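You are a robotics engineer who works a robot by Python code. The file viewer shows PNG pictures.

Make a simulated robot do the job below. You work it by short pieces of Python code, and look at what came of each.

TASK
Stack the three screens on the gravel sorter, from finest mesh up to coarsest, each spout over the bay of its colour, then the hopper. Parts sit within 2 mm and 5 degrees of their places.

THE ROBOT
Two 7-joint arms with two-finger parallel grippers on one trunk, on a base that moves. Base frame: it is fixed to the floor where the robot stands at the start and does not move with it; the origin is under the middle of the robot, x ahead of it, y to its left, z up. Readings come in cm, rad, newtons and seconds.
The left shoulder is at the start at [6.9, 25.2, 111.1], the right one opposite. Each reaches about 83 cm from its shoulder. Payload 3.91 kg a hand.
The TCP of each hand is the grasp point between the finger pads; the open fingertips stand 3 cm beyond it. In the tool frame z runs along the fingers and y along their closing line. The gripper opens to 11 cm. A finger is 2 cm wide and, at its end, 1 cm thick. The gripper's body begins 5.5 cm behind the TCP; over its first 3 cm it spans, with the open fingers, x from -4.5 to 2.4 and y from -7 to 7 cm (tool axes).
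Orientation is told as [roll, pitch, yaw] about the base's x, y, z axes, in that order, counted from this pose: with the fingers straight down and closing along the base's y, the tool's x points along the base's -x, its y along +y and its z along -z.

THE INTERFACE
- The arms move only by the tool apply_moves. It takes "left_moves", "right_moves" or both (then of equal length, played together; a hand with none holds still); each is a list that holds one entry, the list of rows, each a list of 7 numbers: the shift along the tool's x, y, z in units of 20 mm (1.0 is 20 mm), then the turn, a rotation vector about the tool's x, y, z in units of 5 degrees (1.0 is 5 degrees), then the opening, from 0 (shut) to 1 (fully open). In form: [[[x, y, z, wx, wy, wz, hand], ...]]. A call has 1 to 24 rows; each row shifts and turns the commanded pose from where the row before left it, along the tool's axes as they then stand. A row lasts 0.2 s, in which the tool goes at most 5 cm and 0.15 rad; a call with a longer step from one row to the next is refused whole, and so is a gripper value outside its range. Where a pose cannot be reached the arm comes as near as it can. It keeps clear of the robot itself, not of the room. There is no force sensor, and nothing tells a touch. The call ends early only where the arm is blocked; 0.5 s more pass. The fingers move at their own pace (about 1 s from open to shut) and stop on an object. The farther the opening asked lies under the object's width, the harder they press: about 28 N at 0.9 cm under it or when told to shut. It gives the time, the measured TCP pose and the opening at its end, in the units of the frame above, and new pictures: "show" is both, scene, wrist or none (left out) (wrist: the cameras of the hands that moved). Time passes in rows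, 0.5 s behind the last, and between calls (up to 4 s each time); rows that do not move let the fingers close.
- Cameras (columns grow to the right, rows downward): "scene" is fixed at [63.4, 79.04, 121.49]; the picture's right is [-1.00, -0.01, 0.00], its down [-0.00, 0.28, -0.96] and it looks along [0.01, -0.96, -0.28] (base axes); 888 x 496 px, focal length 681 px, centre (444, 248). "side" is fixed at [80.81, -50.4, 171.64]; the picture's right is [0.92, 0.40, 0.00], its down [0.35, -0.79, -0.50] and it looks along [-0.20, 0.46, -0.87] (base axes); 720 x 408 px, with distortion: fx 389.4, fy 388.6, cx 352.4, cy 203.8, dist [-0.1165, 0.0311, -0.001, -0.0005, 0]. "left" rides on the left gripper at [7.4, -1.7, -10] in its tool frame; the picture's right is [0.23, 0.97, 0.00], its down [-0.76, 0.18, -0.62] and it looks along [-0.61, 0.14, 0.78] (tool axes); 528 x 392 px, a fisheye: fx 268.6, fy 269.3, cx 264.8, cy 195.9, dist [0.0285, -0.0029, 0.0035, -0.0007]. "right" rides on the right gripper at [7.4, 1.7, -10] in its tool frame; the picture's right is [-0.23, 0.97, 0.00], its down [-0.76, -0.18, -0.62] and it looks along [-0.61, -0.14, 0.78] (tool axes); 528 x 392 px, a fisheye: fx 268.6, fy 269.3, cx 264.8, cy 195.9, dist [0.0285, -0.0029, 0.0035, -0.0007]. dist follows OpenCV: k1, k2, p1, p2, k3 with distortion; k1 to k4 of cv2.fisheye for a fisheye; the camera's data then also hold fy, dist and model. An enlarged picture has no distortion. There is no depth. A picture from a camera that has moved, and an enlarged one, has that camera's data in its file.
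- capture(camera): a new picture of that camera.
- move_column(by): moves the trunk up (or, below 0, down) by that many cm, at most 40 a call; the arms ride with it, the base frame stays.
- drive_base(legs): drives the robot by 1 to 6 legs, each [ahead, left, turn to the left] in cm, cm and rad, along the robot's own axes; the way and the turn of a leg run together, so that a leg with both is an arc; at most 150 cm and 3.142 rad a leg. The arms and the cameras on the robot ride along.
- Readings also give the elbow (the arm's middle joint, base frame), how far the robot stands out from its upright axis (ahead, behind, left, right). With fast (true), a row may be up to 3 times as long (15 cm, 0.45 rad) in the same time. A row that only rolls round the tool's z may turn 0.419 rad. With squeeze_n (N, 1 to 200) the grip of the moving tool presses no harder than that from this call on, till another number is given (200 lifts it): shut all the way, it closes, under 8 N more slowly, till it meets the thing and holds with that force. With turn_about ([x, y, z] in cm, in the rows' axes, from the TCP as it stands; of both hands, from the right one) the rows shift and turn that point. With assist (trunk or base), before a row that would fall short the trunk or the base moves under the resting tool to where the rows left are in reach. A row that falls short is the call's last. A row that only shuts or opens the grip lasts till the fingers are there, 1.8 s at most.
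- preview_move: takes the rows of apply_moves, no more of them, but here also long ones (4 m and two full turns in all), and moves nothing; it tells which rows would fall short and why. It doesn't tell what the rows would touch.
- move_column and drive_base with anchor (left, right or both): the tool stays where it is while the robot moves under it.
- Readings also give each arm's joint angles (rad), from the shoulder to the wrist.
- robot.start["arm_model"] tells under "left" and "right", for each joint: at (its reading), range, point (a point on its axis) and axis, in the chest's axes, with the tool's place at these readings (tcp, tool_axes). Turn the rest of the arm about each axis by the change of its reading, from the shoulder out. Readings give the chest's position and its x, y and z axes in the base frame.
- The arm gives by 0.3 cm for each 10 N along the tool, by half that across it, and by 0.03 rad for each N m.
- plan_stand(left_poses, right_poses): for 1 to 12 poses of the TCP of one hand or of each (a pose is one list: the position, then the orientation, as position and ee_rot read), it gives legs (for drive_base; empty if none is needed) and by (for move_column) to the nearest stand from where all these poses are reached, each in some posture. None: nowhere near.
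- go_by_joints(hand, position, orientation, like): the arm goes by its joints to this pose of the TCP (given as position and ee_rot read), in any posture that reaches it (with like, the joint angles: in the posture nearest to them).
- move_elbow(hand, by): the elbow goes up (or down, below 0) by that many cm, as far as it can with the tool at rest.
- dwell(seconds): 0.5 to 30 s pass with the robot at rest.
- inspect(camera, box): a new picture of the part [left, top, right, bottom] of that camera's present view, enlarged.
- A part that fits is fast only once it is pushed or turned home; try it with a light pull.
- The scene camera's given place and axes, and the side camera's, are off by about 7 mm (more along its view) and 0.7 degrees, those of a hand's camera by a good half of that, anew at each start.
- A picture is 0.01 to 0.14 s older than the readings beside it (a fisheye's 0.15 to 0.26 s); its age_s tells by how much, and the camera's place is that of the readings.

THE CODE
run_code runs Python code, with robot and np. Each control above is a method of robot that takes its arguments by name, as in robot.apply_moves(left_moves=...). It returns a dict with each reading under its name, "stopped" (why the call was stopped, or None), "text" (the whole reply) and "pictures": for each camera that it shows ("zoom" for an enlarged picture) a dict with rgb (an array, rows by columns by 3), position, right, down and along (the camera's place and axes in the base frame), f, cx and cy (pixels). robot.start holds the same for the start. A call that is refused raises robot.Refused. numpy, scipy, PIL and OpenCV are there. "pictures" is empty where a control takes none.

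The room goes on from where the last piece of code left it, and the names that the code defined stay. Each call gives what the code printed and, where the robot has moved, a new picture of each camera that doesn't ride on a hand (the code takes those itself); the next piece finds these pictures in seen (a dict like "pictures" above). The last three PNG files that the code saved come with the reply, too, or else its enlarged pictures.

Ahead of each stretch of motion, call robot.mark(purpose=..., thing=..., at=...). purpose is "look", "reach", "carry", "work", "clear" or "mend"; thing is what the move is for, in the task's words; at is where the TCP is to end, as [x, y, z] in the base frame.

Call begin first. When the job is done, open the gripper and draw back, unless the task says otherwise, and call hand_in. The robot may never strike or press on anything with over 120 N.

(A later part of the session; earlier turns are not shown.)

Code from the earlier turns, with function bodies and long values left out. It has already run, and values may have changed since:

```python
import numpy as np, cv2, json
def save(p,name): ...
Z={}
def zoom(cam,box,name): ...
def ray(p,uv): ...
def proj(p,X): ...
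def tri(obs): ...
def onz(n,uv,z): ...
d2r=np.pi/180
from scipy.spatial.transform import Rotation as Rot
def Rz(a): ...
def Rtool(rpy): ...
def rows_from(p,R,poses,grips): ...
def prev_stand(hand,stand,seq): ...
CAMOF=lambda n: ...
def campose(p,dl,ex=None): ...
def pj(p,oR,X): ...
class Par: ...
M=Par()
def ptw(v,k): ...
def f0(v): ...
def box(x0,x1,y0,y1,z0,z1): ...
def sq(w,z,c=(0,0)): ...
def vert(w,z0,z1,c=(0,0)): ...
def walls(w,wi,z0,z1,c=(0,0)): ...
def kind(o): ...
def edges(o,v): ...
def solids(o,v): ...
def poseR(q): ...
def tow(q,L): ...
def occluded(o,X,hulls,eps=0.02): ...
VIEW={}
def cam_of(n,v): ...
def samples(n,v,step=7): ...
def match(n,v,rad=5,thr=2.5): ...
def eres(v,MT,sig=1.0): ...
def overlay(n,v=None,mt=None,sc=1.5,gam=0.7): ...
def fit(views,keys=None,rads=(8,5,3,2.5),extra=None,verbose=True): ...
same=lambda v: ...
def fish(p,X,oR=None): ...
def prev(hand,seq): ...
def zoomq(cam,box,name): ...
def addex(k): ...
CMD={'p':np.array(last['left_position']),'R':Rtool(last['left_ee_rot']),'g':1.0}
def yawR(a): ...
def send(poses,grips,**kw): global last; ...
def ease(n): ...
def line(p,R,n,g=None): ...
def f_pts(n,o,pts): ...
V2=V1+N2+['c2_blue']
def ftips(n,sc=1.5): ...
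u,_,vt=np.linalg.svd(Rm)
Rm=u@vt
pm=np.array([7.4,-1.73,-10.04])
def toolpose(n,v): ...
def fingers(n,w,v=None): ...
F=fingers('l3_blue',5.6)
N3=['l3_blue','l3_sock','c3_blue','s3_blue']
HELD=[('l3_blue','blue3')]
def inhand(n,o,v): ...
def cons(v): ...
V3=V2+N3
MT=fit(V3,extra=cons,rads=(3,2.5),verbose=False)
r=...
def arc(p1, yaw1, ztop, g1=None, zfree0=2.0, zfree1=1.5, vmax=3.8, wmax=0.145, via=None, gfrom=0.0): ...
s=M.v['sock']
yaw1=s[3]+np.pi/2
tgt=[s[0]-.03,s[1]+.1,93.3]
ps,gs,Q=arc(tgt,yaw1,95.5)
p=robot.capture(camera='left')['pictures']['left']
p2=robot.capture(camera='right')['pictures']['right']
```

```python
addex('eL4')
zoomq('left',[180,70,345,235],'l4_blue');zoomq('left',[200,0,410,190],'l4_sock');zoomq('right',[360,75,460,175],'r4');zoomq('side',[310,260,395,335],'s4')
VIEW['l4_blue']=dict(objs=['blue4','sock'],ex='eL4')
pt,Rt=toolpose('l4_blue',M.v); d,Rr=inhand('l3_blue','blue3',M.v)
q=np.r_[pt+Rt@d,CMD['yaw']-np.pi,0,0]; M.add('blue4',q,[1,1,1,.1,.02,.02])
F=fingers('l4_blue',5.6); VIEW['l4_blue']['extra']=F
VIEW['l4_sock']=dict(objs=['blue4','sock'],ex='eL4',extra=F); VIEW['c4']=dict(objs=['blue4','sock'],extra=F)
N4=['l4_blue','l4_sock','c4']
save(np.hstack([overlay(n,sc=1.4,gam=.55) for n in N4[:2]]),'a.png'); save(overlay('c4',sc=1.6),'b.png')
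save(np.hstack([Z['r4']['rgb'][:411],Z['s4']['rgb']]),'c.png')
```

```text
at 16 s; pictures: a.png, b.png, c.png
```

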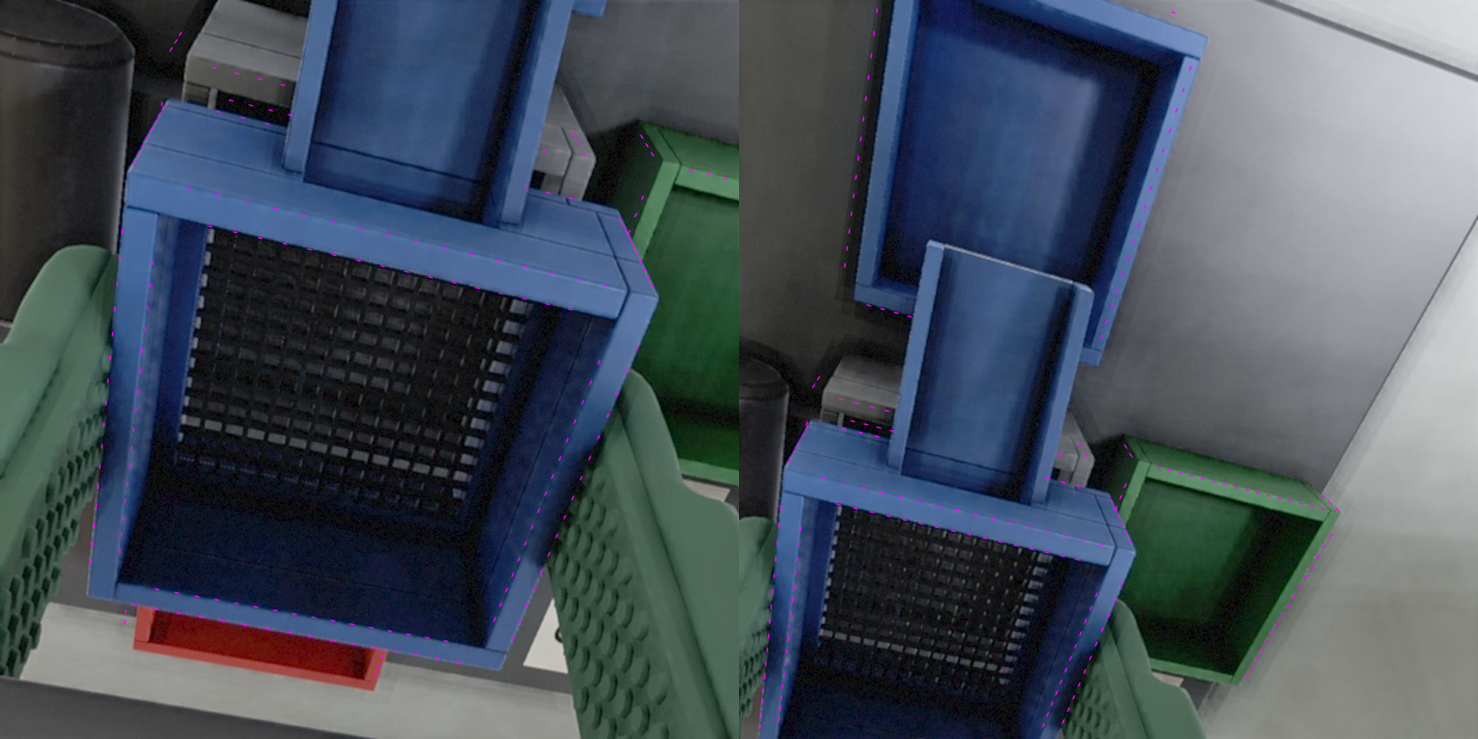

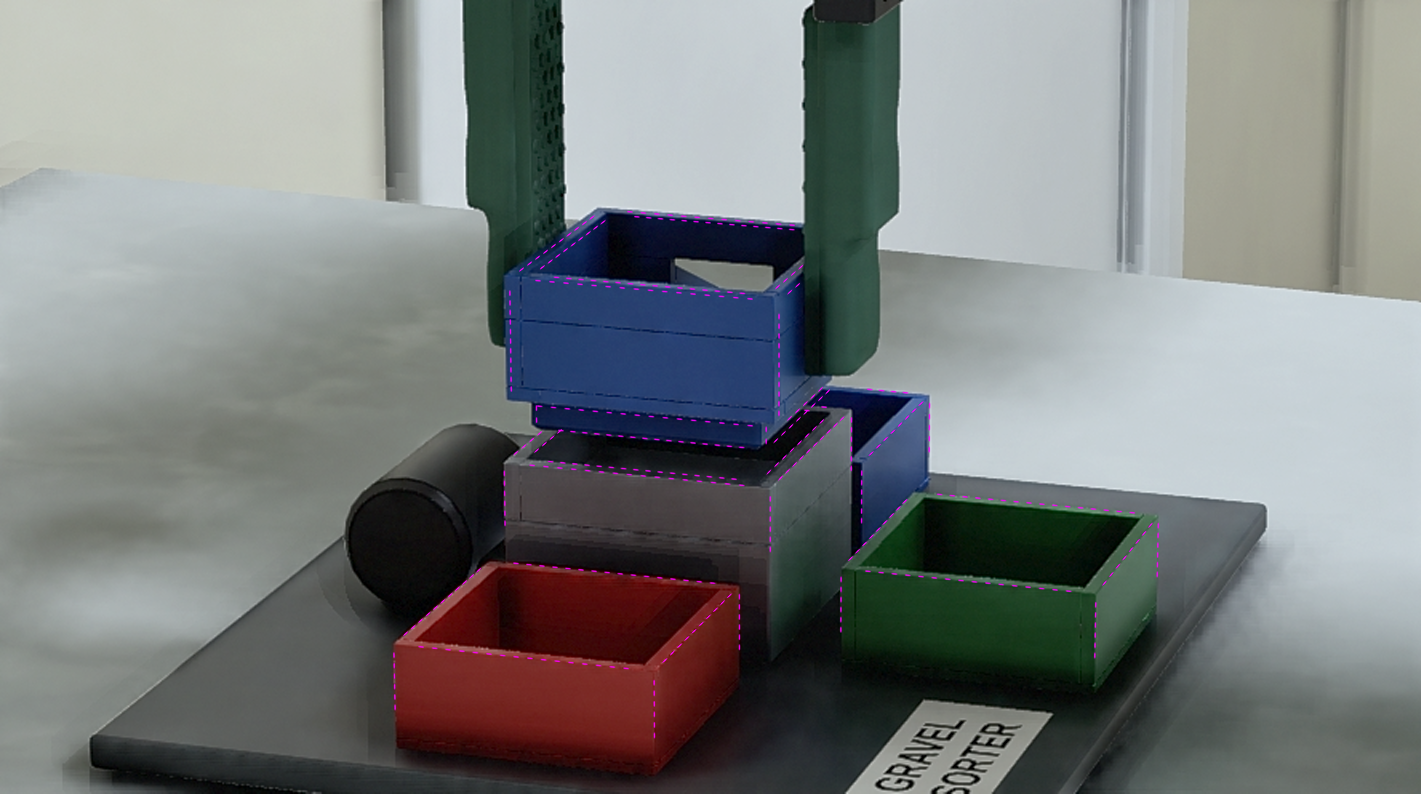

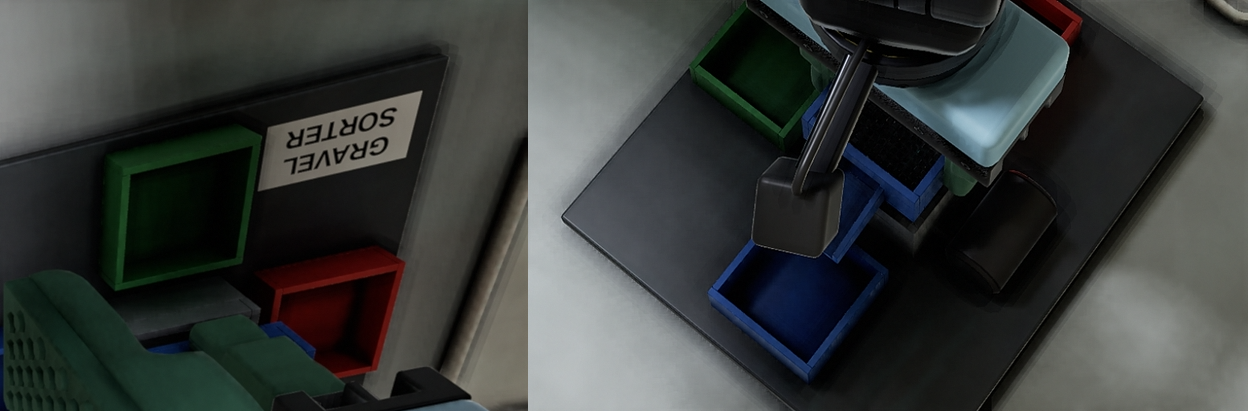

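```python
def gridfit(views,apply,shifts,rad=3):
    pass
# start: move hand and part together by the offset the pictures show
sh=np.array([.11,0.03,.06]); M.v['eL4'][:3]+=sh; M.v['blue4'][:3]+=sh
VIEW['s4']=dict(objs=['blue4','sock'],extra=F,mask=[[(215,0),(560,0),(560,110),(470,190),(330,100),(318,175),(318,260),(220,260),(220,165),(275,140),(275,100)]])
N4=['l4_blue','l4_sock','c4','s4']
fit(N4,keys=['eL4','blue4'],rads=(8,6,4,3))
HELD.append(('l4_blue','blue4'))
V4=V3+N4
MT=fit(V4,extra=cons,rads=(3,2.5),verbose=False)
for n in N4: r=eres(M.v,{n:MT[n]}); print(n,np.median(abs(r)),{o:len(x[0]) for o,x in MT[n].items()})
for k in M.v:
    if len(M.v[k])>1: print(k,M.v[k],M.sd[k])
def rel(a,b,H=None):
    v=M.v; H=H or (v['Hp'][0] if kind(a)=='hop' else v['H'][0]); foot=tow(v[a],[0,0,-H-v['Hf'][0]])[0]; d=foot-v[b][:3]
    dy=(v[a][3]-v[b][3]+np.pi/4)%(np.pi/2)-np.pi/4
    print('foot bottom - rim centre',d,'dyaw deg',round(dy/d2r,2),'tilt deg',v[a][4:]/d2r); return d,dy
rel('blue4','sock'); print(inhand('l4_blue','blue4',M.v),toolpose('l4_blue',M.v)[0],CMD['p'])
save(np.hstack([overlay(n,sc=1.4,gam=.55) for n in N4[:2]]),'a.png'); save(overlay('c4',sc=1.6),'b.png'); save(overlay('s4',sc=1.6),'c.png')
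```

```text
l4_blue {'blue4': 136, 'sock': 19} med 0.27 rms 0.91
l4_sock {'blue4': 84, 'sock': 75} med 0.36 rms 0.87
c4 {'blue4': 138, 'sock': 203} med 0.25 rms 0.86
s4 {'blue4': 36, 'sock': 105} med 0.49 rms 0.64
l4_blue 0.24045098783848623 {'blue4': 136, 'sock': 15}
l4_sock 0.2822856373316957 {'blue4': 87, 'sock': 74}
c4 0.21110825515371545 {'blue4': 128, 'sock': 202}
s4 0.4091859081197998 {'blue4': 38, 'sock': 106}
scene [-0.113  0.188  0.219  0.005 -0.004 -0.01 ] [0.109 0.175 0.075 0.    0.001 0.   ]
side [-0.116  0.321  0.072 -0.004  0.     0.004] [0.076 0.107 0.163 0.001 0.001 0.001]
left [ 0.392  0.419  0.413  0.002  0.003 -0.005] [0.019 0.116 0.145 0.001 0.001 0.001]
right [ 0.14   0.19   0.496 -0.004  0.002  0.001] [0.06  0.127 0.151 0.001 0.001 0.001]
sock [ 70.696 -26.113  88.712  -0.255] [0.038 0.028 0.181 0.001]
blue [77.673 -5.814 87.807  2.545] [0.038 0.028 0.181 0.001]
green [85.129 12.845 87.798  2.648] [0.048 0.035 0.181 0.001]
red [70.865 21.069 87.8   -1.484] [0.054 0.032 0.181 0.001]
hop [66.391  4.171 89.304 -0.807] [0.042 0.027 0.181 0.001]
eL0 [-0.062  0.028 -0.019 -0.002  0.001  0.001] [0.037 0.035 0.032 0.001 0.001 0.001]
eR0 [ 0.006  0.05  -0.027  0.001  0.     0.001] [0.043 0.044 0.045 0.001 0.001 0.001]
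eL1 [ 0.006  0.076 -0.028 -0.     0.002 -0.   ] [0.029 0.026 0.025 0.001 0.001 0.001]
eR1 [-0.006 -0.047  0.026 -0.001 -0.    -0.001] [0.043 0.043 0.045 0.001 0.001 0.001]
eL2 [ 0.031 -0.05   0.11   0.    -0.002 -0.001] [0.027 0.029 0.024 0.001 0.001 0.001]
eL3 [-0.032 -0.065 -0.046  0.     0.    -0.   ] [0.027 0.03  0.025 0.001 0.001 0.001]
blue3 [77.582 -5.988 87.801  2.546 -0.     0.004] [0.038 0.029 0.181 0.001 0.001 0.001]
eL4 [ 0.057  0.013 -0.01   0.003  0.001  0.   ] [0.036 0.046 0.025 0.001 0.001 0.001]
blue4 [ 70.622 -25.986  92.645  -1.826   0.004   0.003] [0.037 0.028 0.181 0.002 0.001 0.002]
foot bottom - rim centre [-0.085  0.141  0.752] dyaw deg -0.03 tilt deg [0.244 0.197]
(array([ 0.067, -0.009,  0.756]), array([[ 1.   ,  0.002,  0.001],
       [ 0.002, -1.   , -0.001],
       [ 0.001,  0.001, -1.   ]])) [ 70.632 -25.921  93.401] [ 70.737 -26.019  93.3  ]
at 16 s; pictures: a.png, b.png, c.png
```

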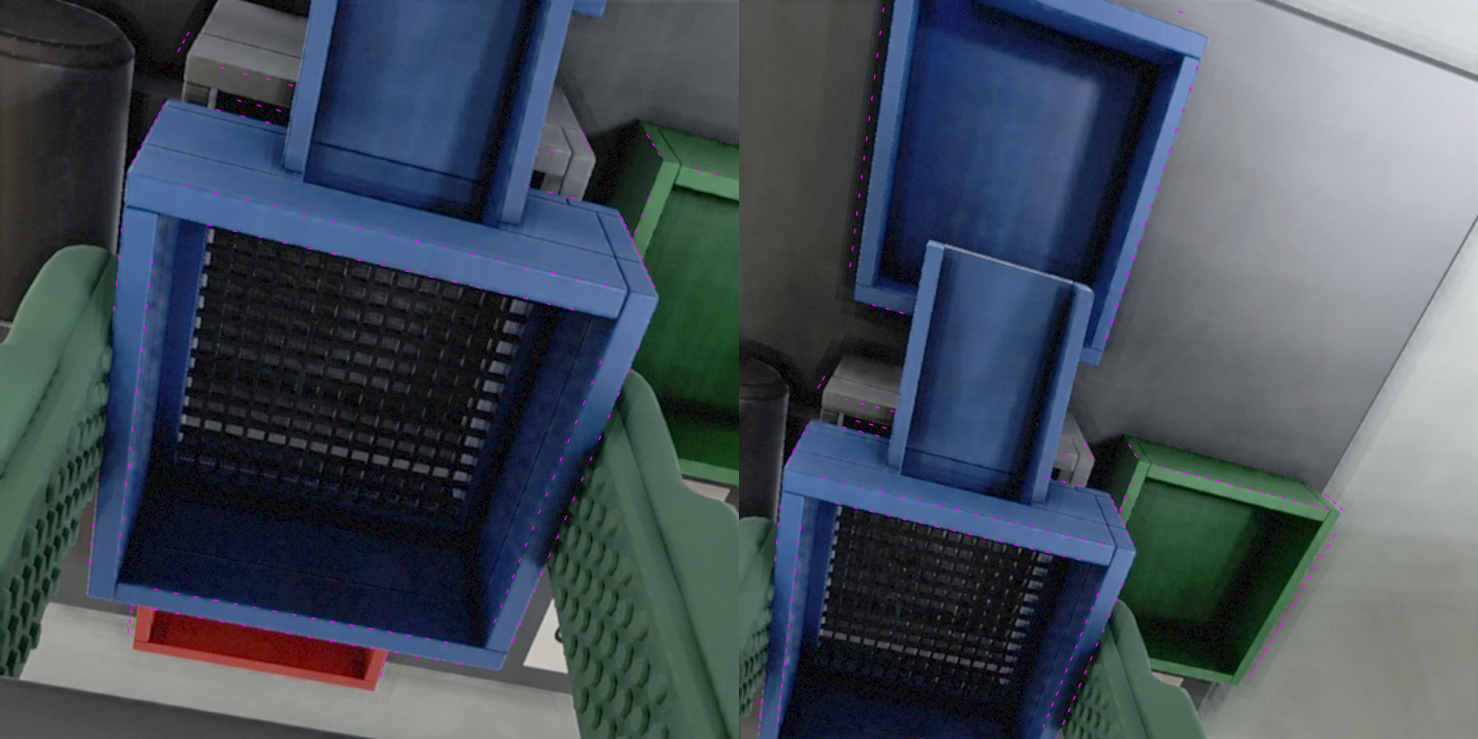

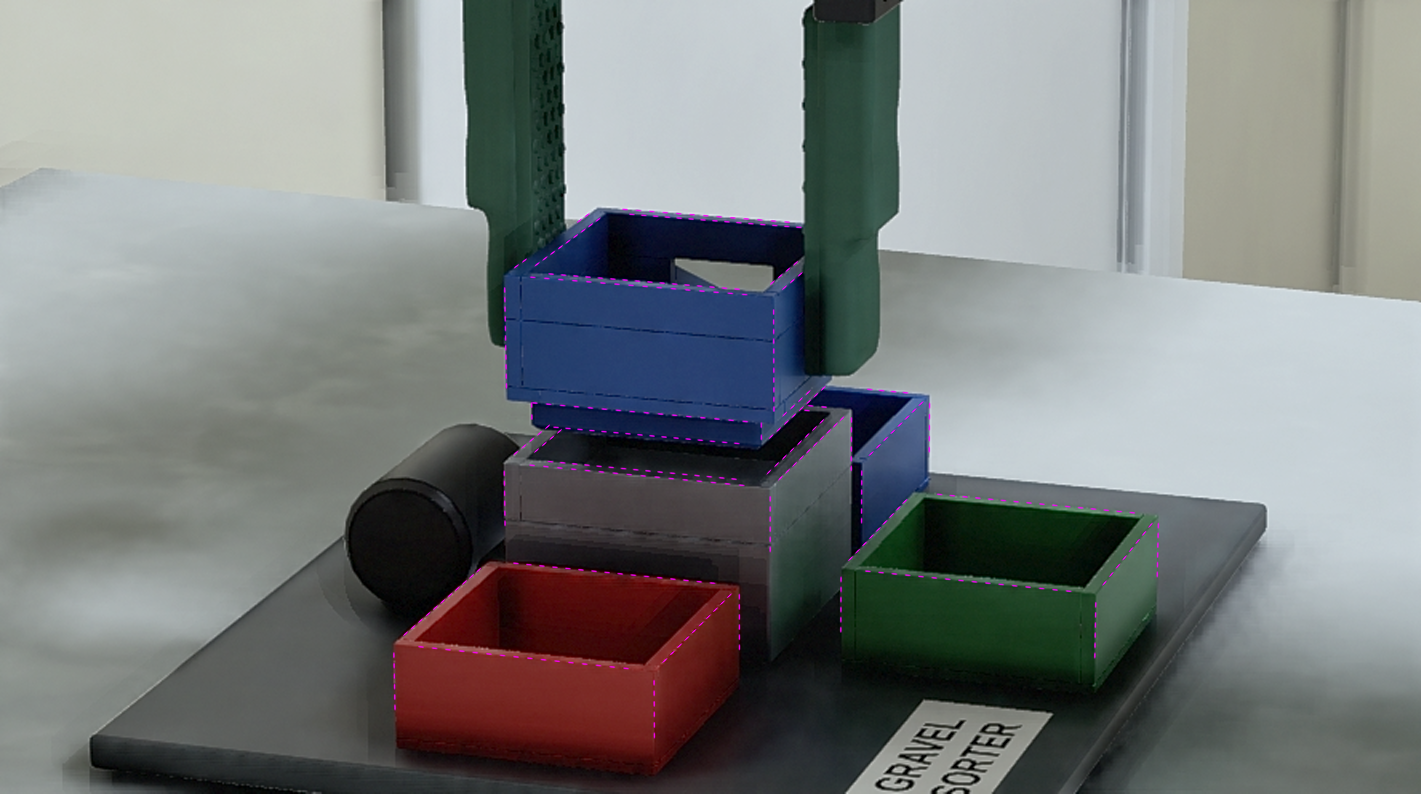

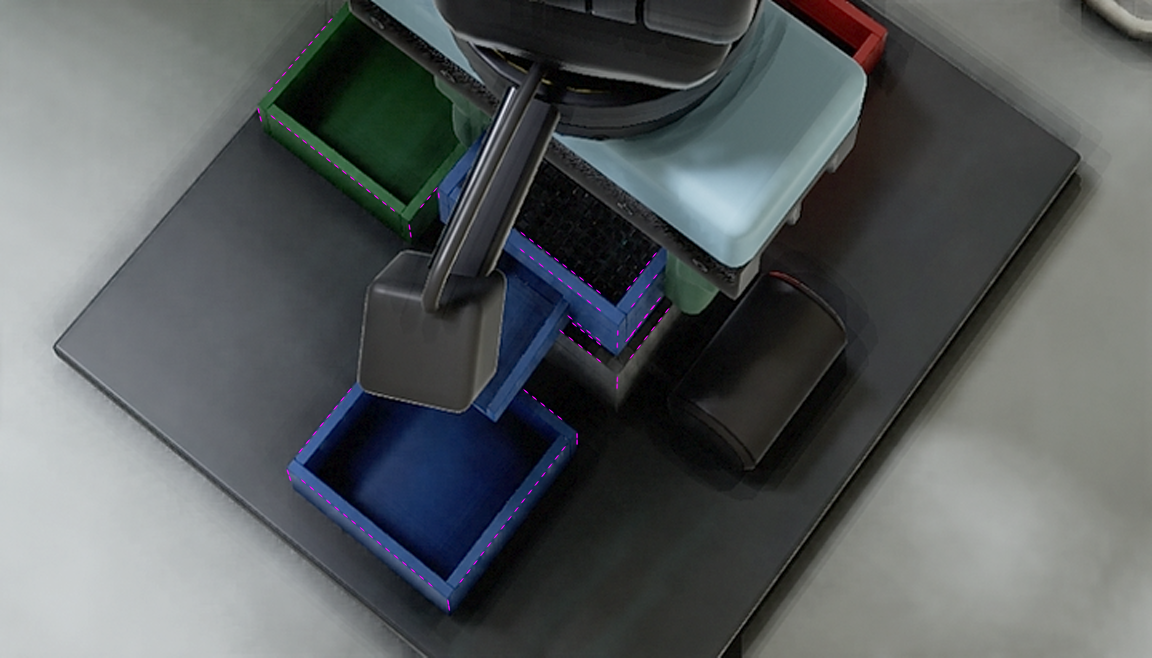

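```python
k=1/1.4
fa=f_pts('l4_sock','sock',[([2.6,-4.2,-1.6],np.array([855-739,299])*k),([-2.6,-4.2,-1.6],np.array([1099-739,366])*k),([-2.6,-9.4,-1.6],np.array([1206-739,37])*k),([-9.4,-2.6,-1.6],np.array([1339-739,511])*k),([-9.4,2.6,-1.6],np.array([1241-739,684])*k)])
fb=f_pts('l4_blue','sock',[([2.8,-2.8,0],np.array([188,52])*k),([-2.8,-2.8,0],np.array([596,160])*k)])
print(fa(M.v)*3,fb(M.v)*3)
M.pr['eL4']=(np.zeros(6),np.array([.2,.2,.2,.005,.005,.005]))
mt={n:{'blue4':MT[n]['blue4']} for n in ['l4_blue','c4','s4']}
M.solve(lambda v:np.concatenate([3*fa(v),3*fb(v),eres(v,mt)]),['eL4','blue4'])
print(fa(M.v)*3,fb(M.v)*3)
fit(N4,keys=['eL4','blue4'],rads=(4,3,2.5))
rel('blue4','sock'); print(M.v['eL4'],inhand('l4_blue','blue4',M.v),toolpose('l4_blue',M.v)[0],CMD['p'])
save(np.hstack([overlay(n,sc=1.4,gam=.55) for n in N4[:2]]),'a.png')
```

```text
[-6.301 -0.999 -1.135  0.093  4.453 -9.877  6.098  2.346 -0.086  5.142] [-9.495  2.23   0.201  0.894]
[-6.104  0.21  -1.256  1.273  4.205 -7.738  5.487  3.274 -0.513  5.772] [-9.08   3.906  0.123  2.484]
l4_blue {'blue4': 136, 'sock': 16} med 0.27 rms 0.63
l4_sock {'blue4': 87, 'sock': 74} med 0.25 rms 0.74
c4 {'blue4': 124, 'sock': 202} med 0.23 rms 0.52
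s4 {'blue4': 37, 'sock': 105} med 0.37 rms 0.47
foot bottom - rim centre [-0.083  0.131  0.744] dyaw deg -0.06 tilt deg [0.4   0.202]
[ 0.083 -0.055 -0.059  0.007  0.003  0.001] (array([ 0.07 , -0.009,  0.752]), array([[ 1.   ,  0.003, -0.   ],
       [ 0.003, -1.   ,  0.001],
       [-0.   , -0.001, -1.   ]])) [ 70.637 -25.94   93.389] [ 70.737 -26.019  93.3  ]
at 16 s; pictures: a.png
```

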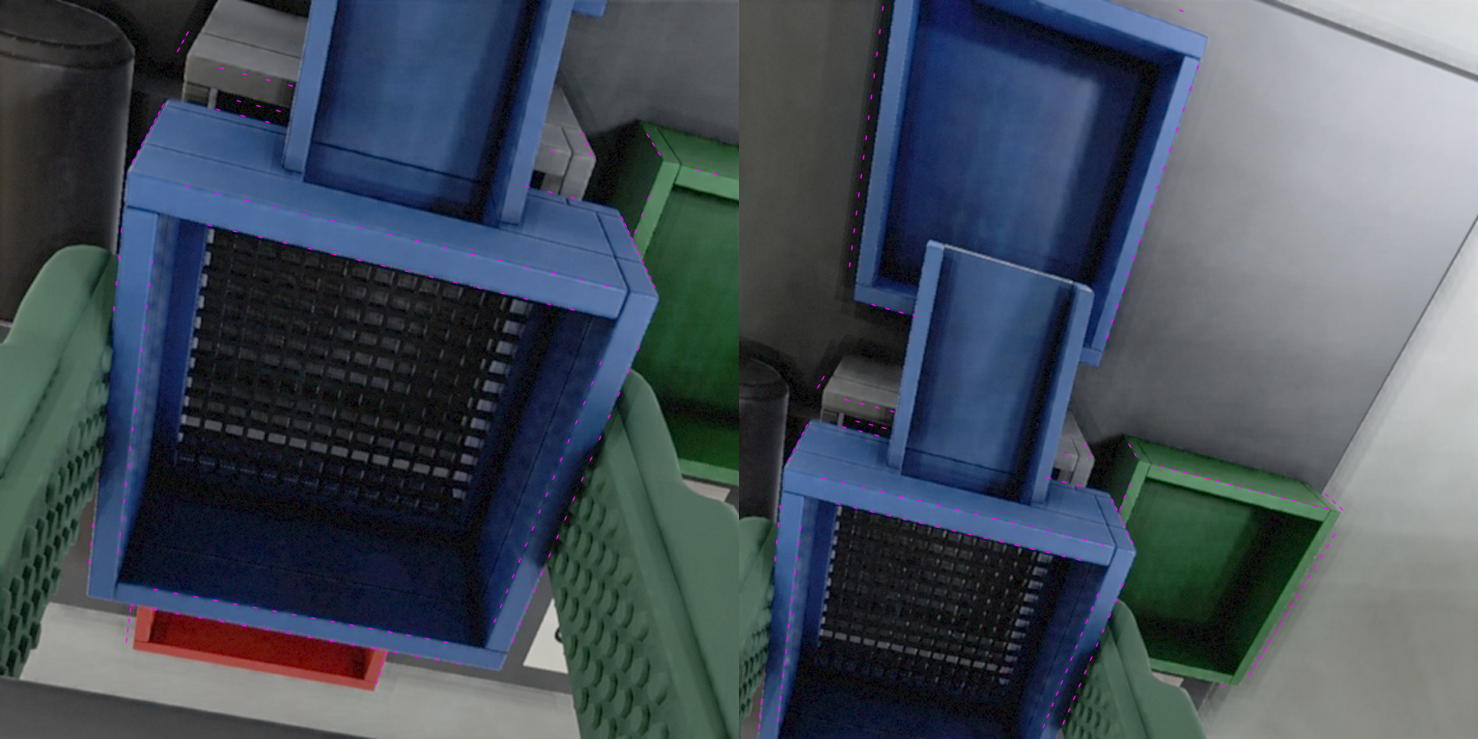

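```python
print([(n,Z[n]['age_s']) for n in N4+['l3_blue','l2_blue']])
ims=[]
for i in range(4):
    p=zoomq('left',[200,0,410,190],'tmp'); print(p['age_s'],p['position'],np.abs(p['rgb'].astype(int)-Z['l4_sock']['rgb']).mean()); ims.append(p['rgb'])
for i in range(3):
    p=zoomq('scene',[340,205,490,305],'tmp'); print(p['age_s'],np.abs(p['rgb'].astype(int)-Z['c4']['rgb']).mean())
# hand camera alone: free pose against the socket, and against the part
M.add('eT',np.zeros(6),[1,1,1,.05,.05,.05]); VIEW['l4_sock']['ex']='eT';VIEW['l4_blue']['ex']='eT'
M.solve(lambda v:np.concatenate([3*fa(v),3*fb(v)]),['eT']); print(M.v['eT'],fa(M.v)*3,fb(M.v)*3,toolpose('l4_blue',M.v)[0])
VIEW['l4_sock']['ex']='eL4';VIEW['l4_blue']['ex']='eL4'
```

```text
[('l4_blue', 0.239), ('l4_sock', 0.239), ('c4', 0.094), ('s4', 0.101), ('l3_blue', 0.256), ('l2_blue', 0.237)]
0.239 [ 70.42 -33.56 103.43] 0.8789086413376186
0.239 [ 70.42 -33.56 103.43] 2.175599508340986
0.239 [ 70.42 -33.56 103.43] 2.265988483318029
0.239 [ 70.42 -33.56 103.43] 3.383307506887052
0.094 0.795309170057154
0.094 0.796663094546159
0.094 0.7960856521844425
[ 0.111 -0.001  0.547 -0.003 -0.001  0.001] [-0.452  0.447 -1.326  0.092  0.717  0.042  1.297 -0.169 -2.273  0.542] [ 0.428  0.459 -0.107 -2.789] [ 70.707 -25.993  93.915]
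at 16 s; pictures: 082_zoom.png, 083_zoom.png, 084_zoom.png
```

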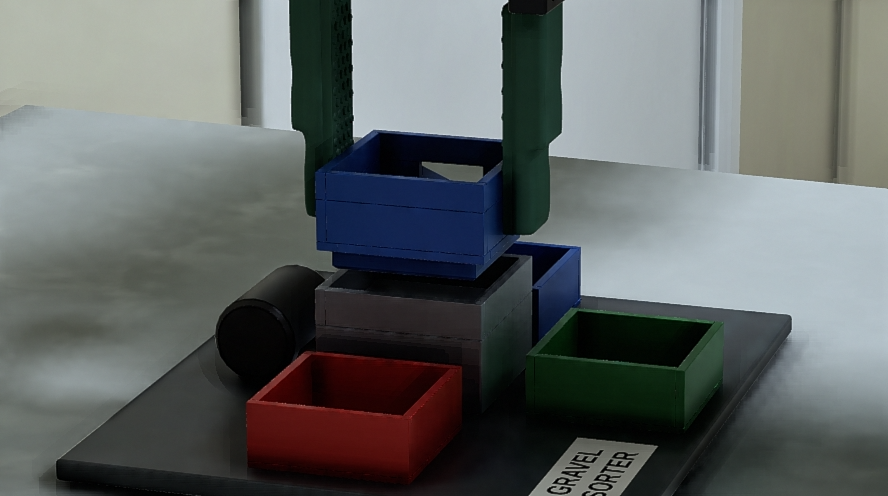

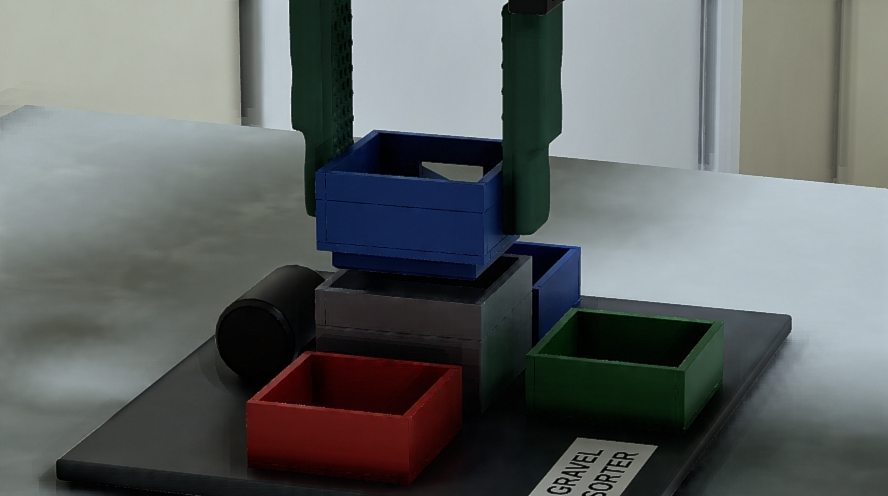

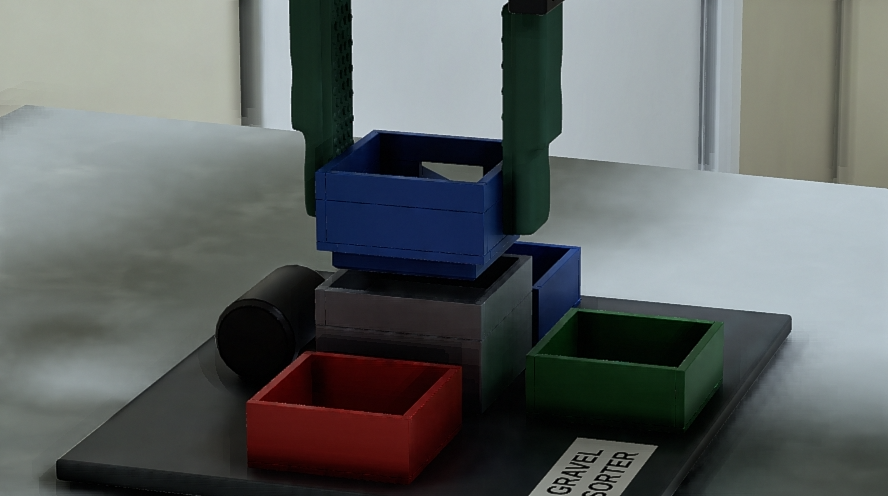

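```python
last=robot.dwell(seconds=0.5); print(last['left_position'],last['left_ee_rot'],CMD['p'])
M.pr['eL2']=(np.zeros(6),np.array([.3,.3,.4,.006,.006,.006]))
zoomq('left',[180,70,345,235],'l4_blue');zoomq('left',[200,0,410,190],'l4_sock');zoomq('side',[310,260,395,335],'s4');zoomq('scene',[340,205,490,305],'c4')
addex('eL4'); print(toolpose('l4_blue',M.v)[0])
fit(N4,keys=['eL4','blue4'],rads=(8,6,4,3))
MT=fit(V4,extra=cons,rads=(3,2.5),verbose=False)
for n in N4: r=eres(M.v,{n:MT[n]}); print(n,np.median(abs(r)),{o:len(x[0]) for o,x in MT[n].items()})
for k in M.v:
    if len(M.v[k])>1: print(k,M.v[k],M.sd[k])
rel('blue4','sock'); print(inhand('l4_blue','blue4',M.v),inhand('l3_blue','blue3',M.v),toolpose('l4_blue',M.v)[0],CMD['p'])
save(np.hstack([overlay(n,sc=1.4,gam=.55) for n in N4[:2]]),'a.png'); save(overlay('c4',sc=1.6),'b.png')
```

```text
[70.67, -26.02, 93.37] [0.002, -0.001, 1.317] [ 70.737 -26.019  93.3  ]
[ 70.587 -25.951  93.401]
l4_blue {'blue4': 138, 'sock': 26} med 0.21 rms 0.69
l4_sock {'blue4': 84, 'sock': 87} med 0.26 rms 0.63
c4 {'blue4': 132, 'sock': 204} med 0.26 rms 0.87
s4 {'blue4': 38, 'sock': 98} med 0.35 rms 0.55
l4_blue 0.21874004679148726 {'blue4': 136, 'sock': 26}
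l4_sock 0.23970101658051454 {'blue4': 85, 'sock': 87}
c4 0.2409678417849811 {'blue4': 127, 'sock': 201}
s4 0.31781313634189734 {'blue4': 38, 'sock': 100}
scene [-0.144  0.174  0.224  0.005 -0.004 -0.01 ] [0.11  0.175 0.076 0.    0.001 0.   ]
side [-0.174  0.404  0.065 -0.004  0.001  0.005] [0.078 0.106 0.163 0.001 0.001 0.001]
left [ 0.393  0.427  0.41   0.004  0.004 -0.005] [0.02  0.117 0.146 0.001 0.001 0.001]
right [ 0.131  0.187  0.48  -0.004  0.002  0.002] [0.061 0.127 0.151 0.001 0.001 0.001]
sock [ 70.677 -26.131  88.724  -0.256] [0.041 0.03  0.181 0.001]
blue [77.663 -5.836 87.818  2.545] [0.04  0.031 0.181 0.001]
green [85.128 12.825 87.811  2.648] [0.05  0.037 0.181 0.001]
red [70.867 21.061 87.816 -1.484] [0.055 0.034 0.181 0.001]
hop [66.386  4.157 89.317 -0.808] [0.044 0.029 0.181 0.001]
eL0 [-0.05   0.026  0.014 -0.002 -0.001  0.   ] [0.038 0.035 0.033 0.001 0.001 0.001]
eR0 [ 0.008  0.052 -0.027  0.001  0.     0.001] [0.043 0.044 0.045 0.001 0.001 0.001]
eL1 [ 0.014  0.048 -0.01   0.     0.001 -0.001] [0.031 0.03  0.027 0.001 0.001 0.001]
eR1 [-0.009 -0.048  0.026 -0.001 -0.    -0.001] [0.043 0.043 0.045 0.001 0.001 0.001]
eL2 [ 0.012 -0.07   0.116 -0.    -0.004 -0.001] [0.034 0.036 0.028 0.001 0.001 0.001]
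eL3 [-0.028 -0.089 -0.028 -0.    -0.    -0.001] [0.03  0.036 0.028 0.001 0.001 0.001]
blue3 [77.573 -6.008 87.812  2.545  0.     0.005] [0.04  0.031 0.181 0.001 0.001 0.001]
eL4 [ 0.064  0.019  0.029 -0.     0.001  0.001] [0.038 0.047 0.028 0.001 0.001 0.001]
blue4 [ 70.625 -26.016  92.66   -1.827   0.      0.004] [0.041 0.03  0.181 0.001 0.001 0.002]
eT [-0.  0.  0. -0.  0.  0.] [1.   1.   1.   0.05 0.05 0.05]
foot bottom - rim centre [-0.063  0.116  0.756] dyaw deg -0.06 tilt deg [0.025 0.201]
(array([ 0.081, -0.013,  0.768]), array([[ 1.   ,  0.002,  0.   ],
       [ 0.002, -1.   , -0.001],
       [ 0.   ,  0.001, -1.   ]])) (array([ 0.058, -0.006,  0.816]), array([[ 1.   ,  0.   , -0.004],
       [ 0.   , -1.   ,  0.001],
       [-0.004, -0.001, -1.   ]])) [ 70.635 -25.934  93.428] [ 70.737 -26.019  93.3  ]
at 16 s; pictures: scene, side, a.png, b.png
```

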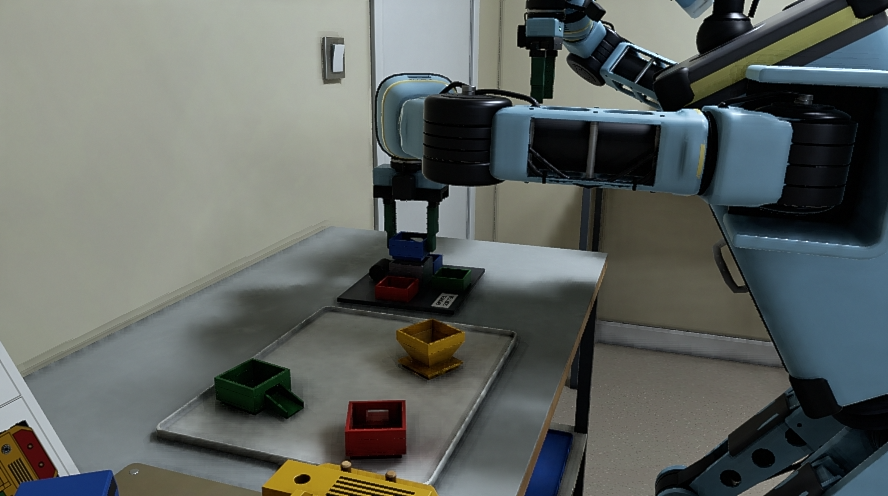

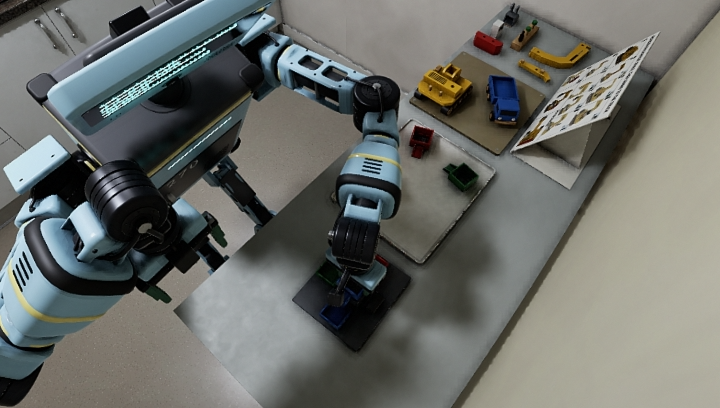

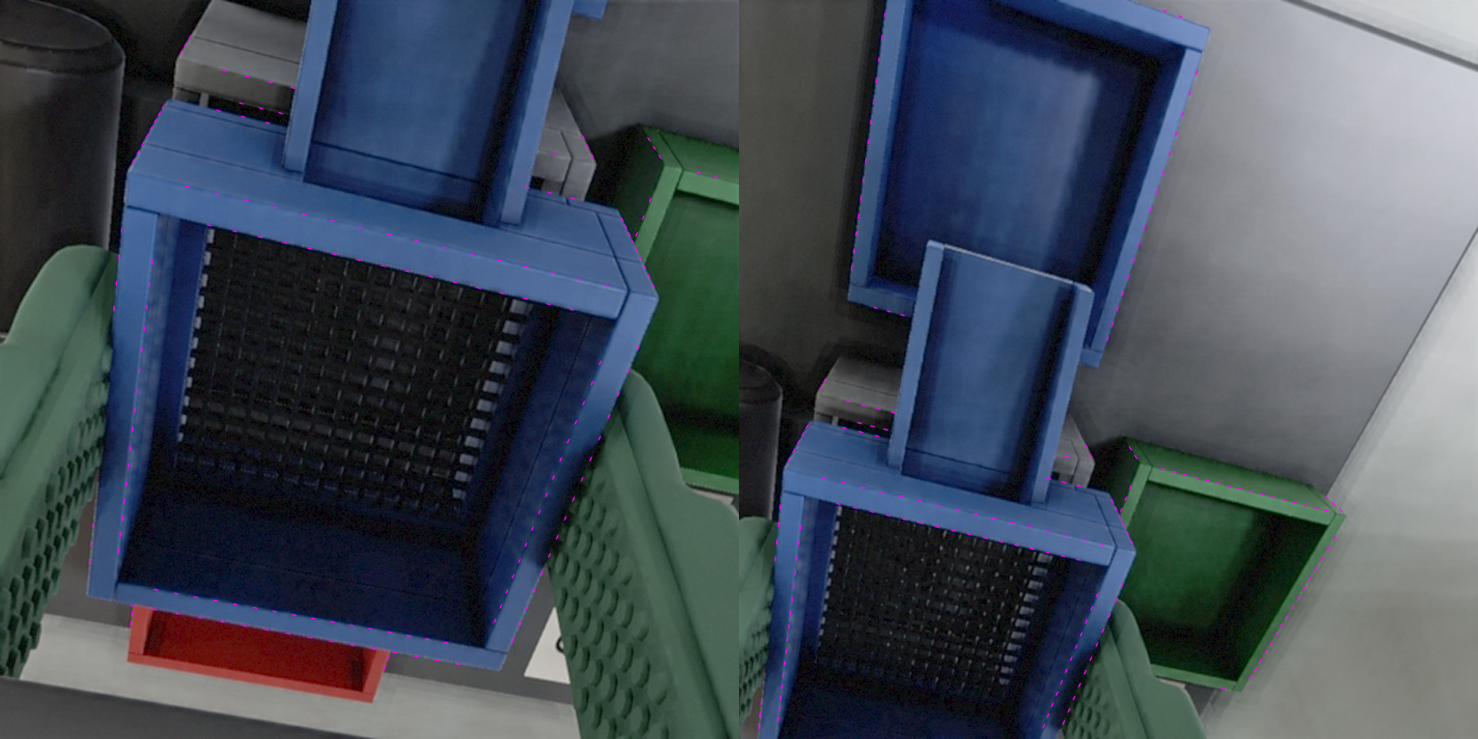

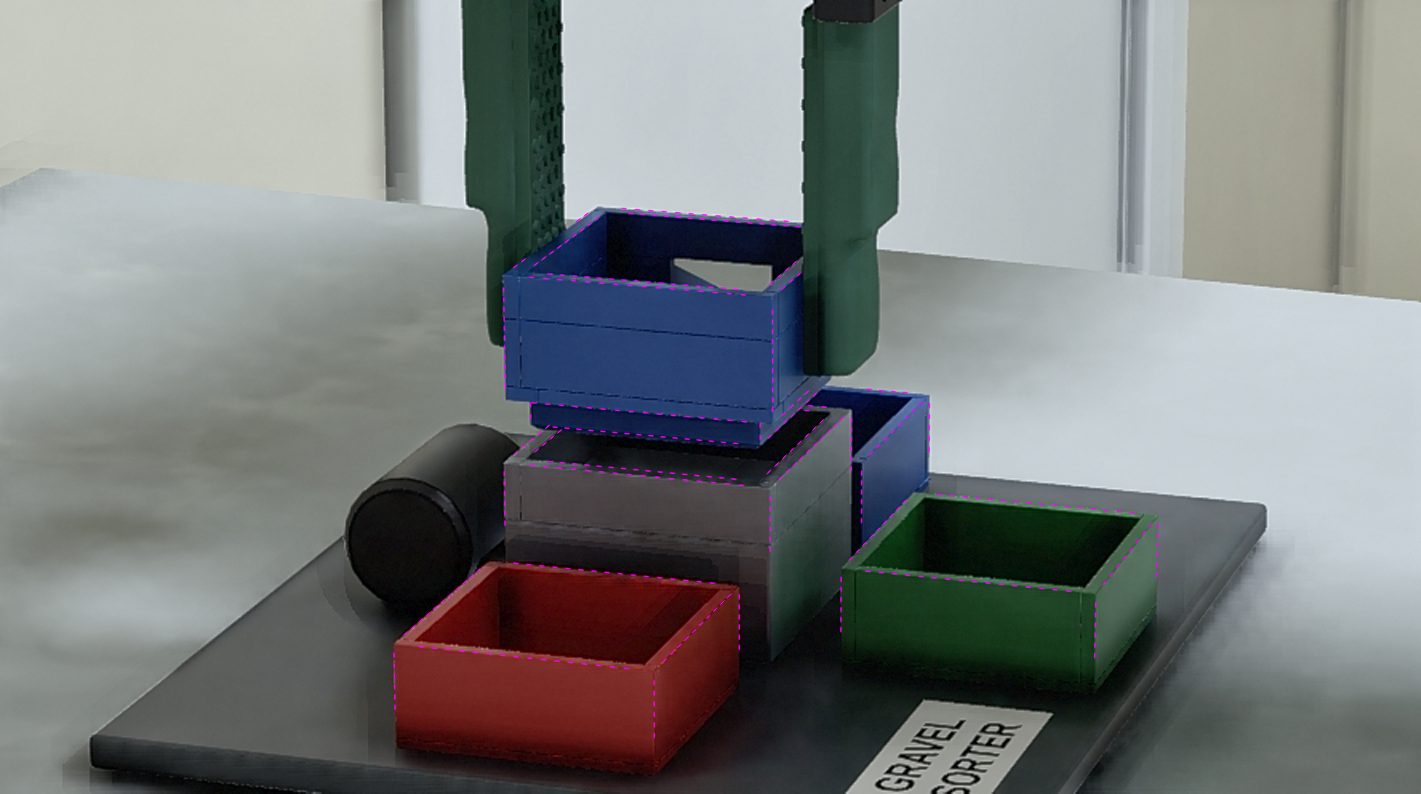

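```python
def seat(d,dy,press=0.06,thing=''):
    p0=CMD['p'].copy(); tot=d[2]+M.v['Hf'][0]+press; yaw=CMD['yaw']-dy
    fr=[.2,.42,.62,.8,.93,1,1,1]
    ps=[(p0+[-d[0],-d[1],-tot*f],yawR(yaw)) for f in fr]
    robot.mark(purpose='carry',thing=thing,at=[float(x) for x in ps[-1][0]])
    send(ps,[CMD['g']]*len(ps)); CMD['yaw']=yaw
def measure(tag,obj,prevobj,prevview,stack,box_scene=[340,205,490,305],rads=(7,5,3,2.5),init=None,show=True,w=5.6,masks={}):
    ex='eL'+tag; addex(ex); a,b,c='l%s_p'%tag,'l%s_w'%tag,'c%s'%tag
    zoomq('left',[180,70,345,235],a);zoomq('left',[140,10,400,240],b);zoomq('scene',box_scene,c)
    VIEW[a]=dict(objs=[obj]+stack,ex=ex)
    pt,Rt=toolpose(a,M.v); d,Rr=inhand(prevview,prevobj,M.v); Rw=Rt@Rr; yaw=np.arctan2(Rw[1,0],Rw[0,0]); tl=Rot.from_matrix(Rw@Rz(-yaw)).as_rotvec()
    M.add(obj,np.r_[pt+Rt@d,yaw,tl[:2]],[1,1,1,.1,.02,.02])
    F=fingers(a,w); VIEW[a]['extra']=F; VIEW[b]=dict(objs=[obj]+stack,ex=ex,extra=F); VIEW[c]=dict(objs=[obj]+stack,extra=F)
    fit([a,b,c],keys=[ex,obj],rads=rads)
    print(obj,M.v[obj],'ex',M.v[ex],'inhand',inhand(a,obj,M.v)[0],'was',d,'tool',toolpose(a,M.v)[0],'cmd',CMD['p'])
    if show: save(np.hstack([overlay(n,sc=1.4,gam=.55) for n in (a,b)]),'a.png'); save(overlay(c,sc=1.6),'b.png')
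    return [a,b,c]
d,dy=rel('blue4','sock')
seat(np.array([-.058,.116,.756]),dy,thing='blue screen (finest mesh)')
N5=measure('5','blue5','blue4','l4_blue',['sock']); rel('blue5','sock')
```

```text
foot bottom - rim centre [-0.063  0.116  0.756] dyaw deg -0.06 tilt deg [0.025 0.201]
t 17.8 stopped None pos [70.79, -26.11, 92.21] rot [0.002, 0.001, 1.317] w 5.52 q [2.1, 0.176, -1.599, 1.307, -1.543, 1.553, -0.431]
meas-cmd [-0.005  0.025  0.317] [-0.     0.002 -0.   ] chest [21.26, -14.31, 111.92]
l5_p {'blue5': 134, 'sock': 30} med 0.20 rms 0.60
l5_w {'blue5': 131, 'sock': 89} med 0.27 rms 0.53
c5 {'blue5': 114, 'sock': 170} med 0.25 rms 0.46
blue5 [ 70.723 -26.15   91.327  -1.826  -0.      0.003] ex [ 0.035  0.051 -0.096 -0.     0.     0.   ] inhand [ 0.08  -0.009  0.77 ] was [ 0.081 -0.013  0.768] tool [ 70.736 -26.069  92.098] cmd [ 70.795 -26.135  91.893]
foot bottom - rim centre [ 0.036 -0.021 -0.577] dyaw deg 0.04 tilt deg [-0.024  0.178]
at 18 s; pictures: scene, side, a.png, b.png
```

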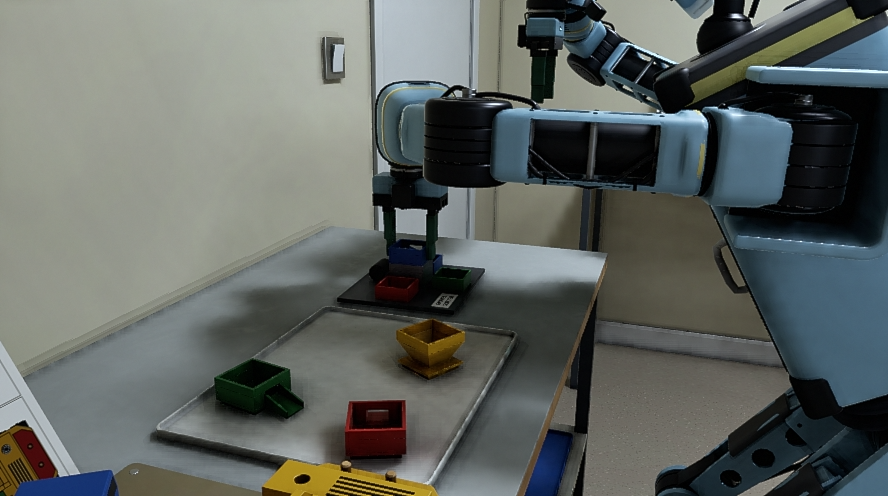

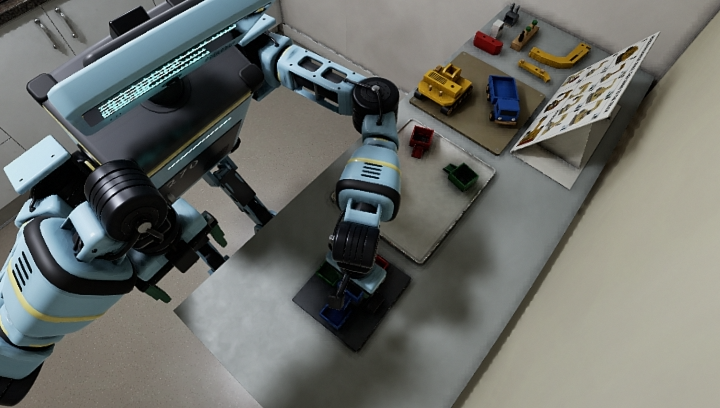

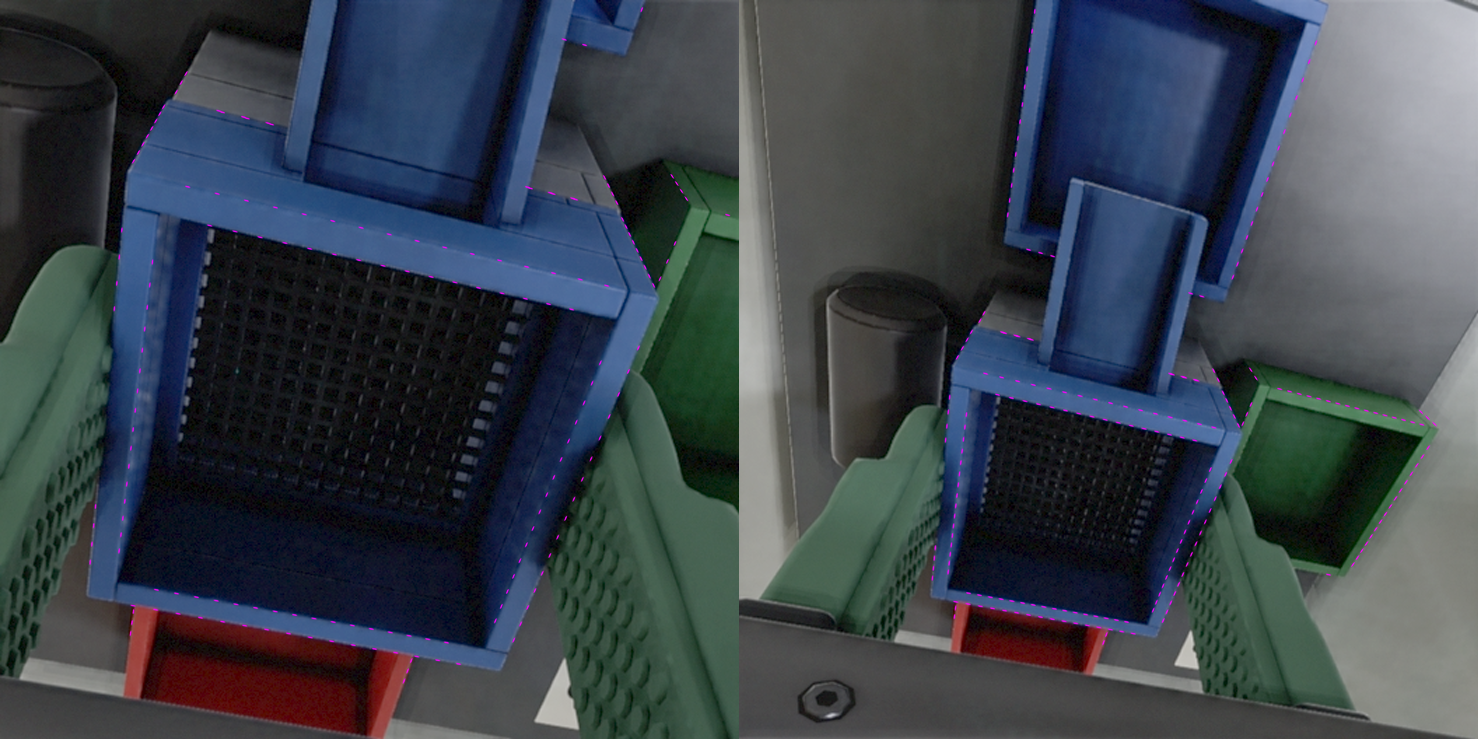

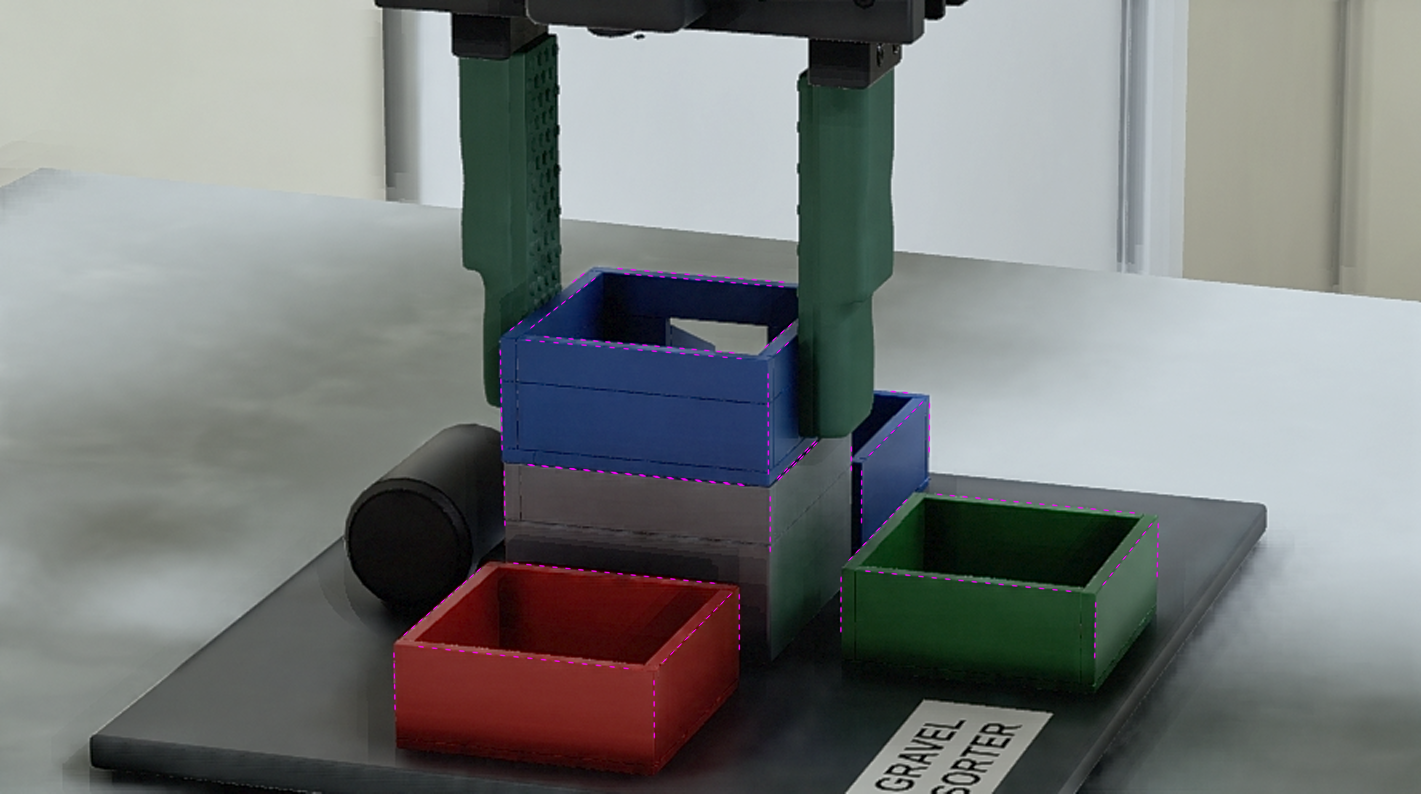

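```python
p0=CMD['p'].copy(); R_=CMD['R']
robot.mark(purpose='work',thing='blue screen: press home and check with a light pull',at=[float(p0[0]),float(p0[1]),92.17])
zs=[91.75,91.62,91.62,91.62,91.9,92.17,92.17,92.17]
send([(np.r_[p0[:2],z],R_) for z in zs],[CMD['g']]*len(zs))
N6=measure('6','blue6','blue5','l5_p',['sock']); rel('blue6','sock')
```

```text
t 19.5 stopped None pos [70.72, -26.04, 92.19] rot [0.0, -0.001, 1.318] w 5.52 q [2.101, 0.178, -1.597, 1.312, -1.543, 1.555, -0.428]
meas-cmd [-0.075  0.095  0.02 ] [ 0.001 -0.     0.001] chest [21.21, -14.37, 111.92]
l6_p {'blue6': 141, 'sock': 32} med 0.27 rms 0.67
l6_w {'blue6': 137, 'sock': 89} med 0.29 rms 0.51
c6 {'blue6': 117, 'sock': 171} med 0.21 rms 0.54
blue6 [ 70.722 -26.168  91.38   -1.826   0.      0.002] ex [ 0.004  0.099 -0.151  0.    -0.001 -0.   ] inhand [ 0.082 -0.009  0.767] was [ 0.08  -0.009  0.77 ] tool [ 70.735 -26.086  92.147] cmd [ 70.795 -26.135  92.17 ]
foot bottom - rim centre [ 0.039 -0.037 -0.525] dyaw deg 0.05 tilt deg [0.007 0.126]
at 20 s; pictures: scene, side, a.png, b.png
```

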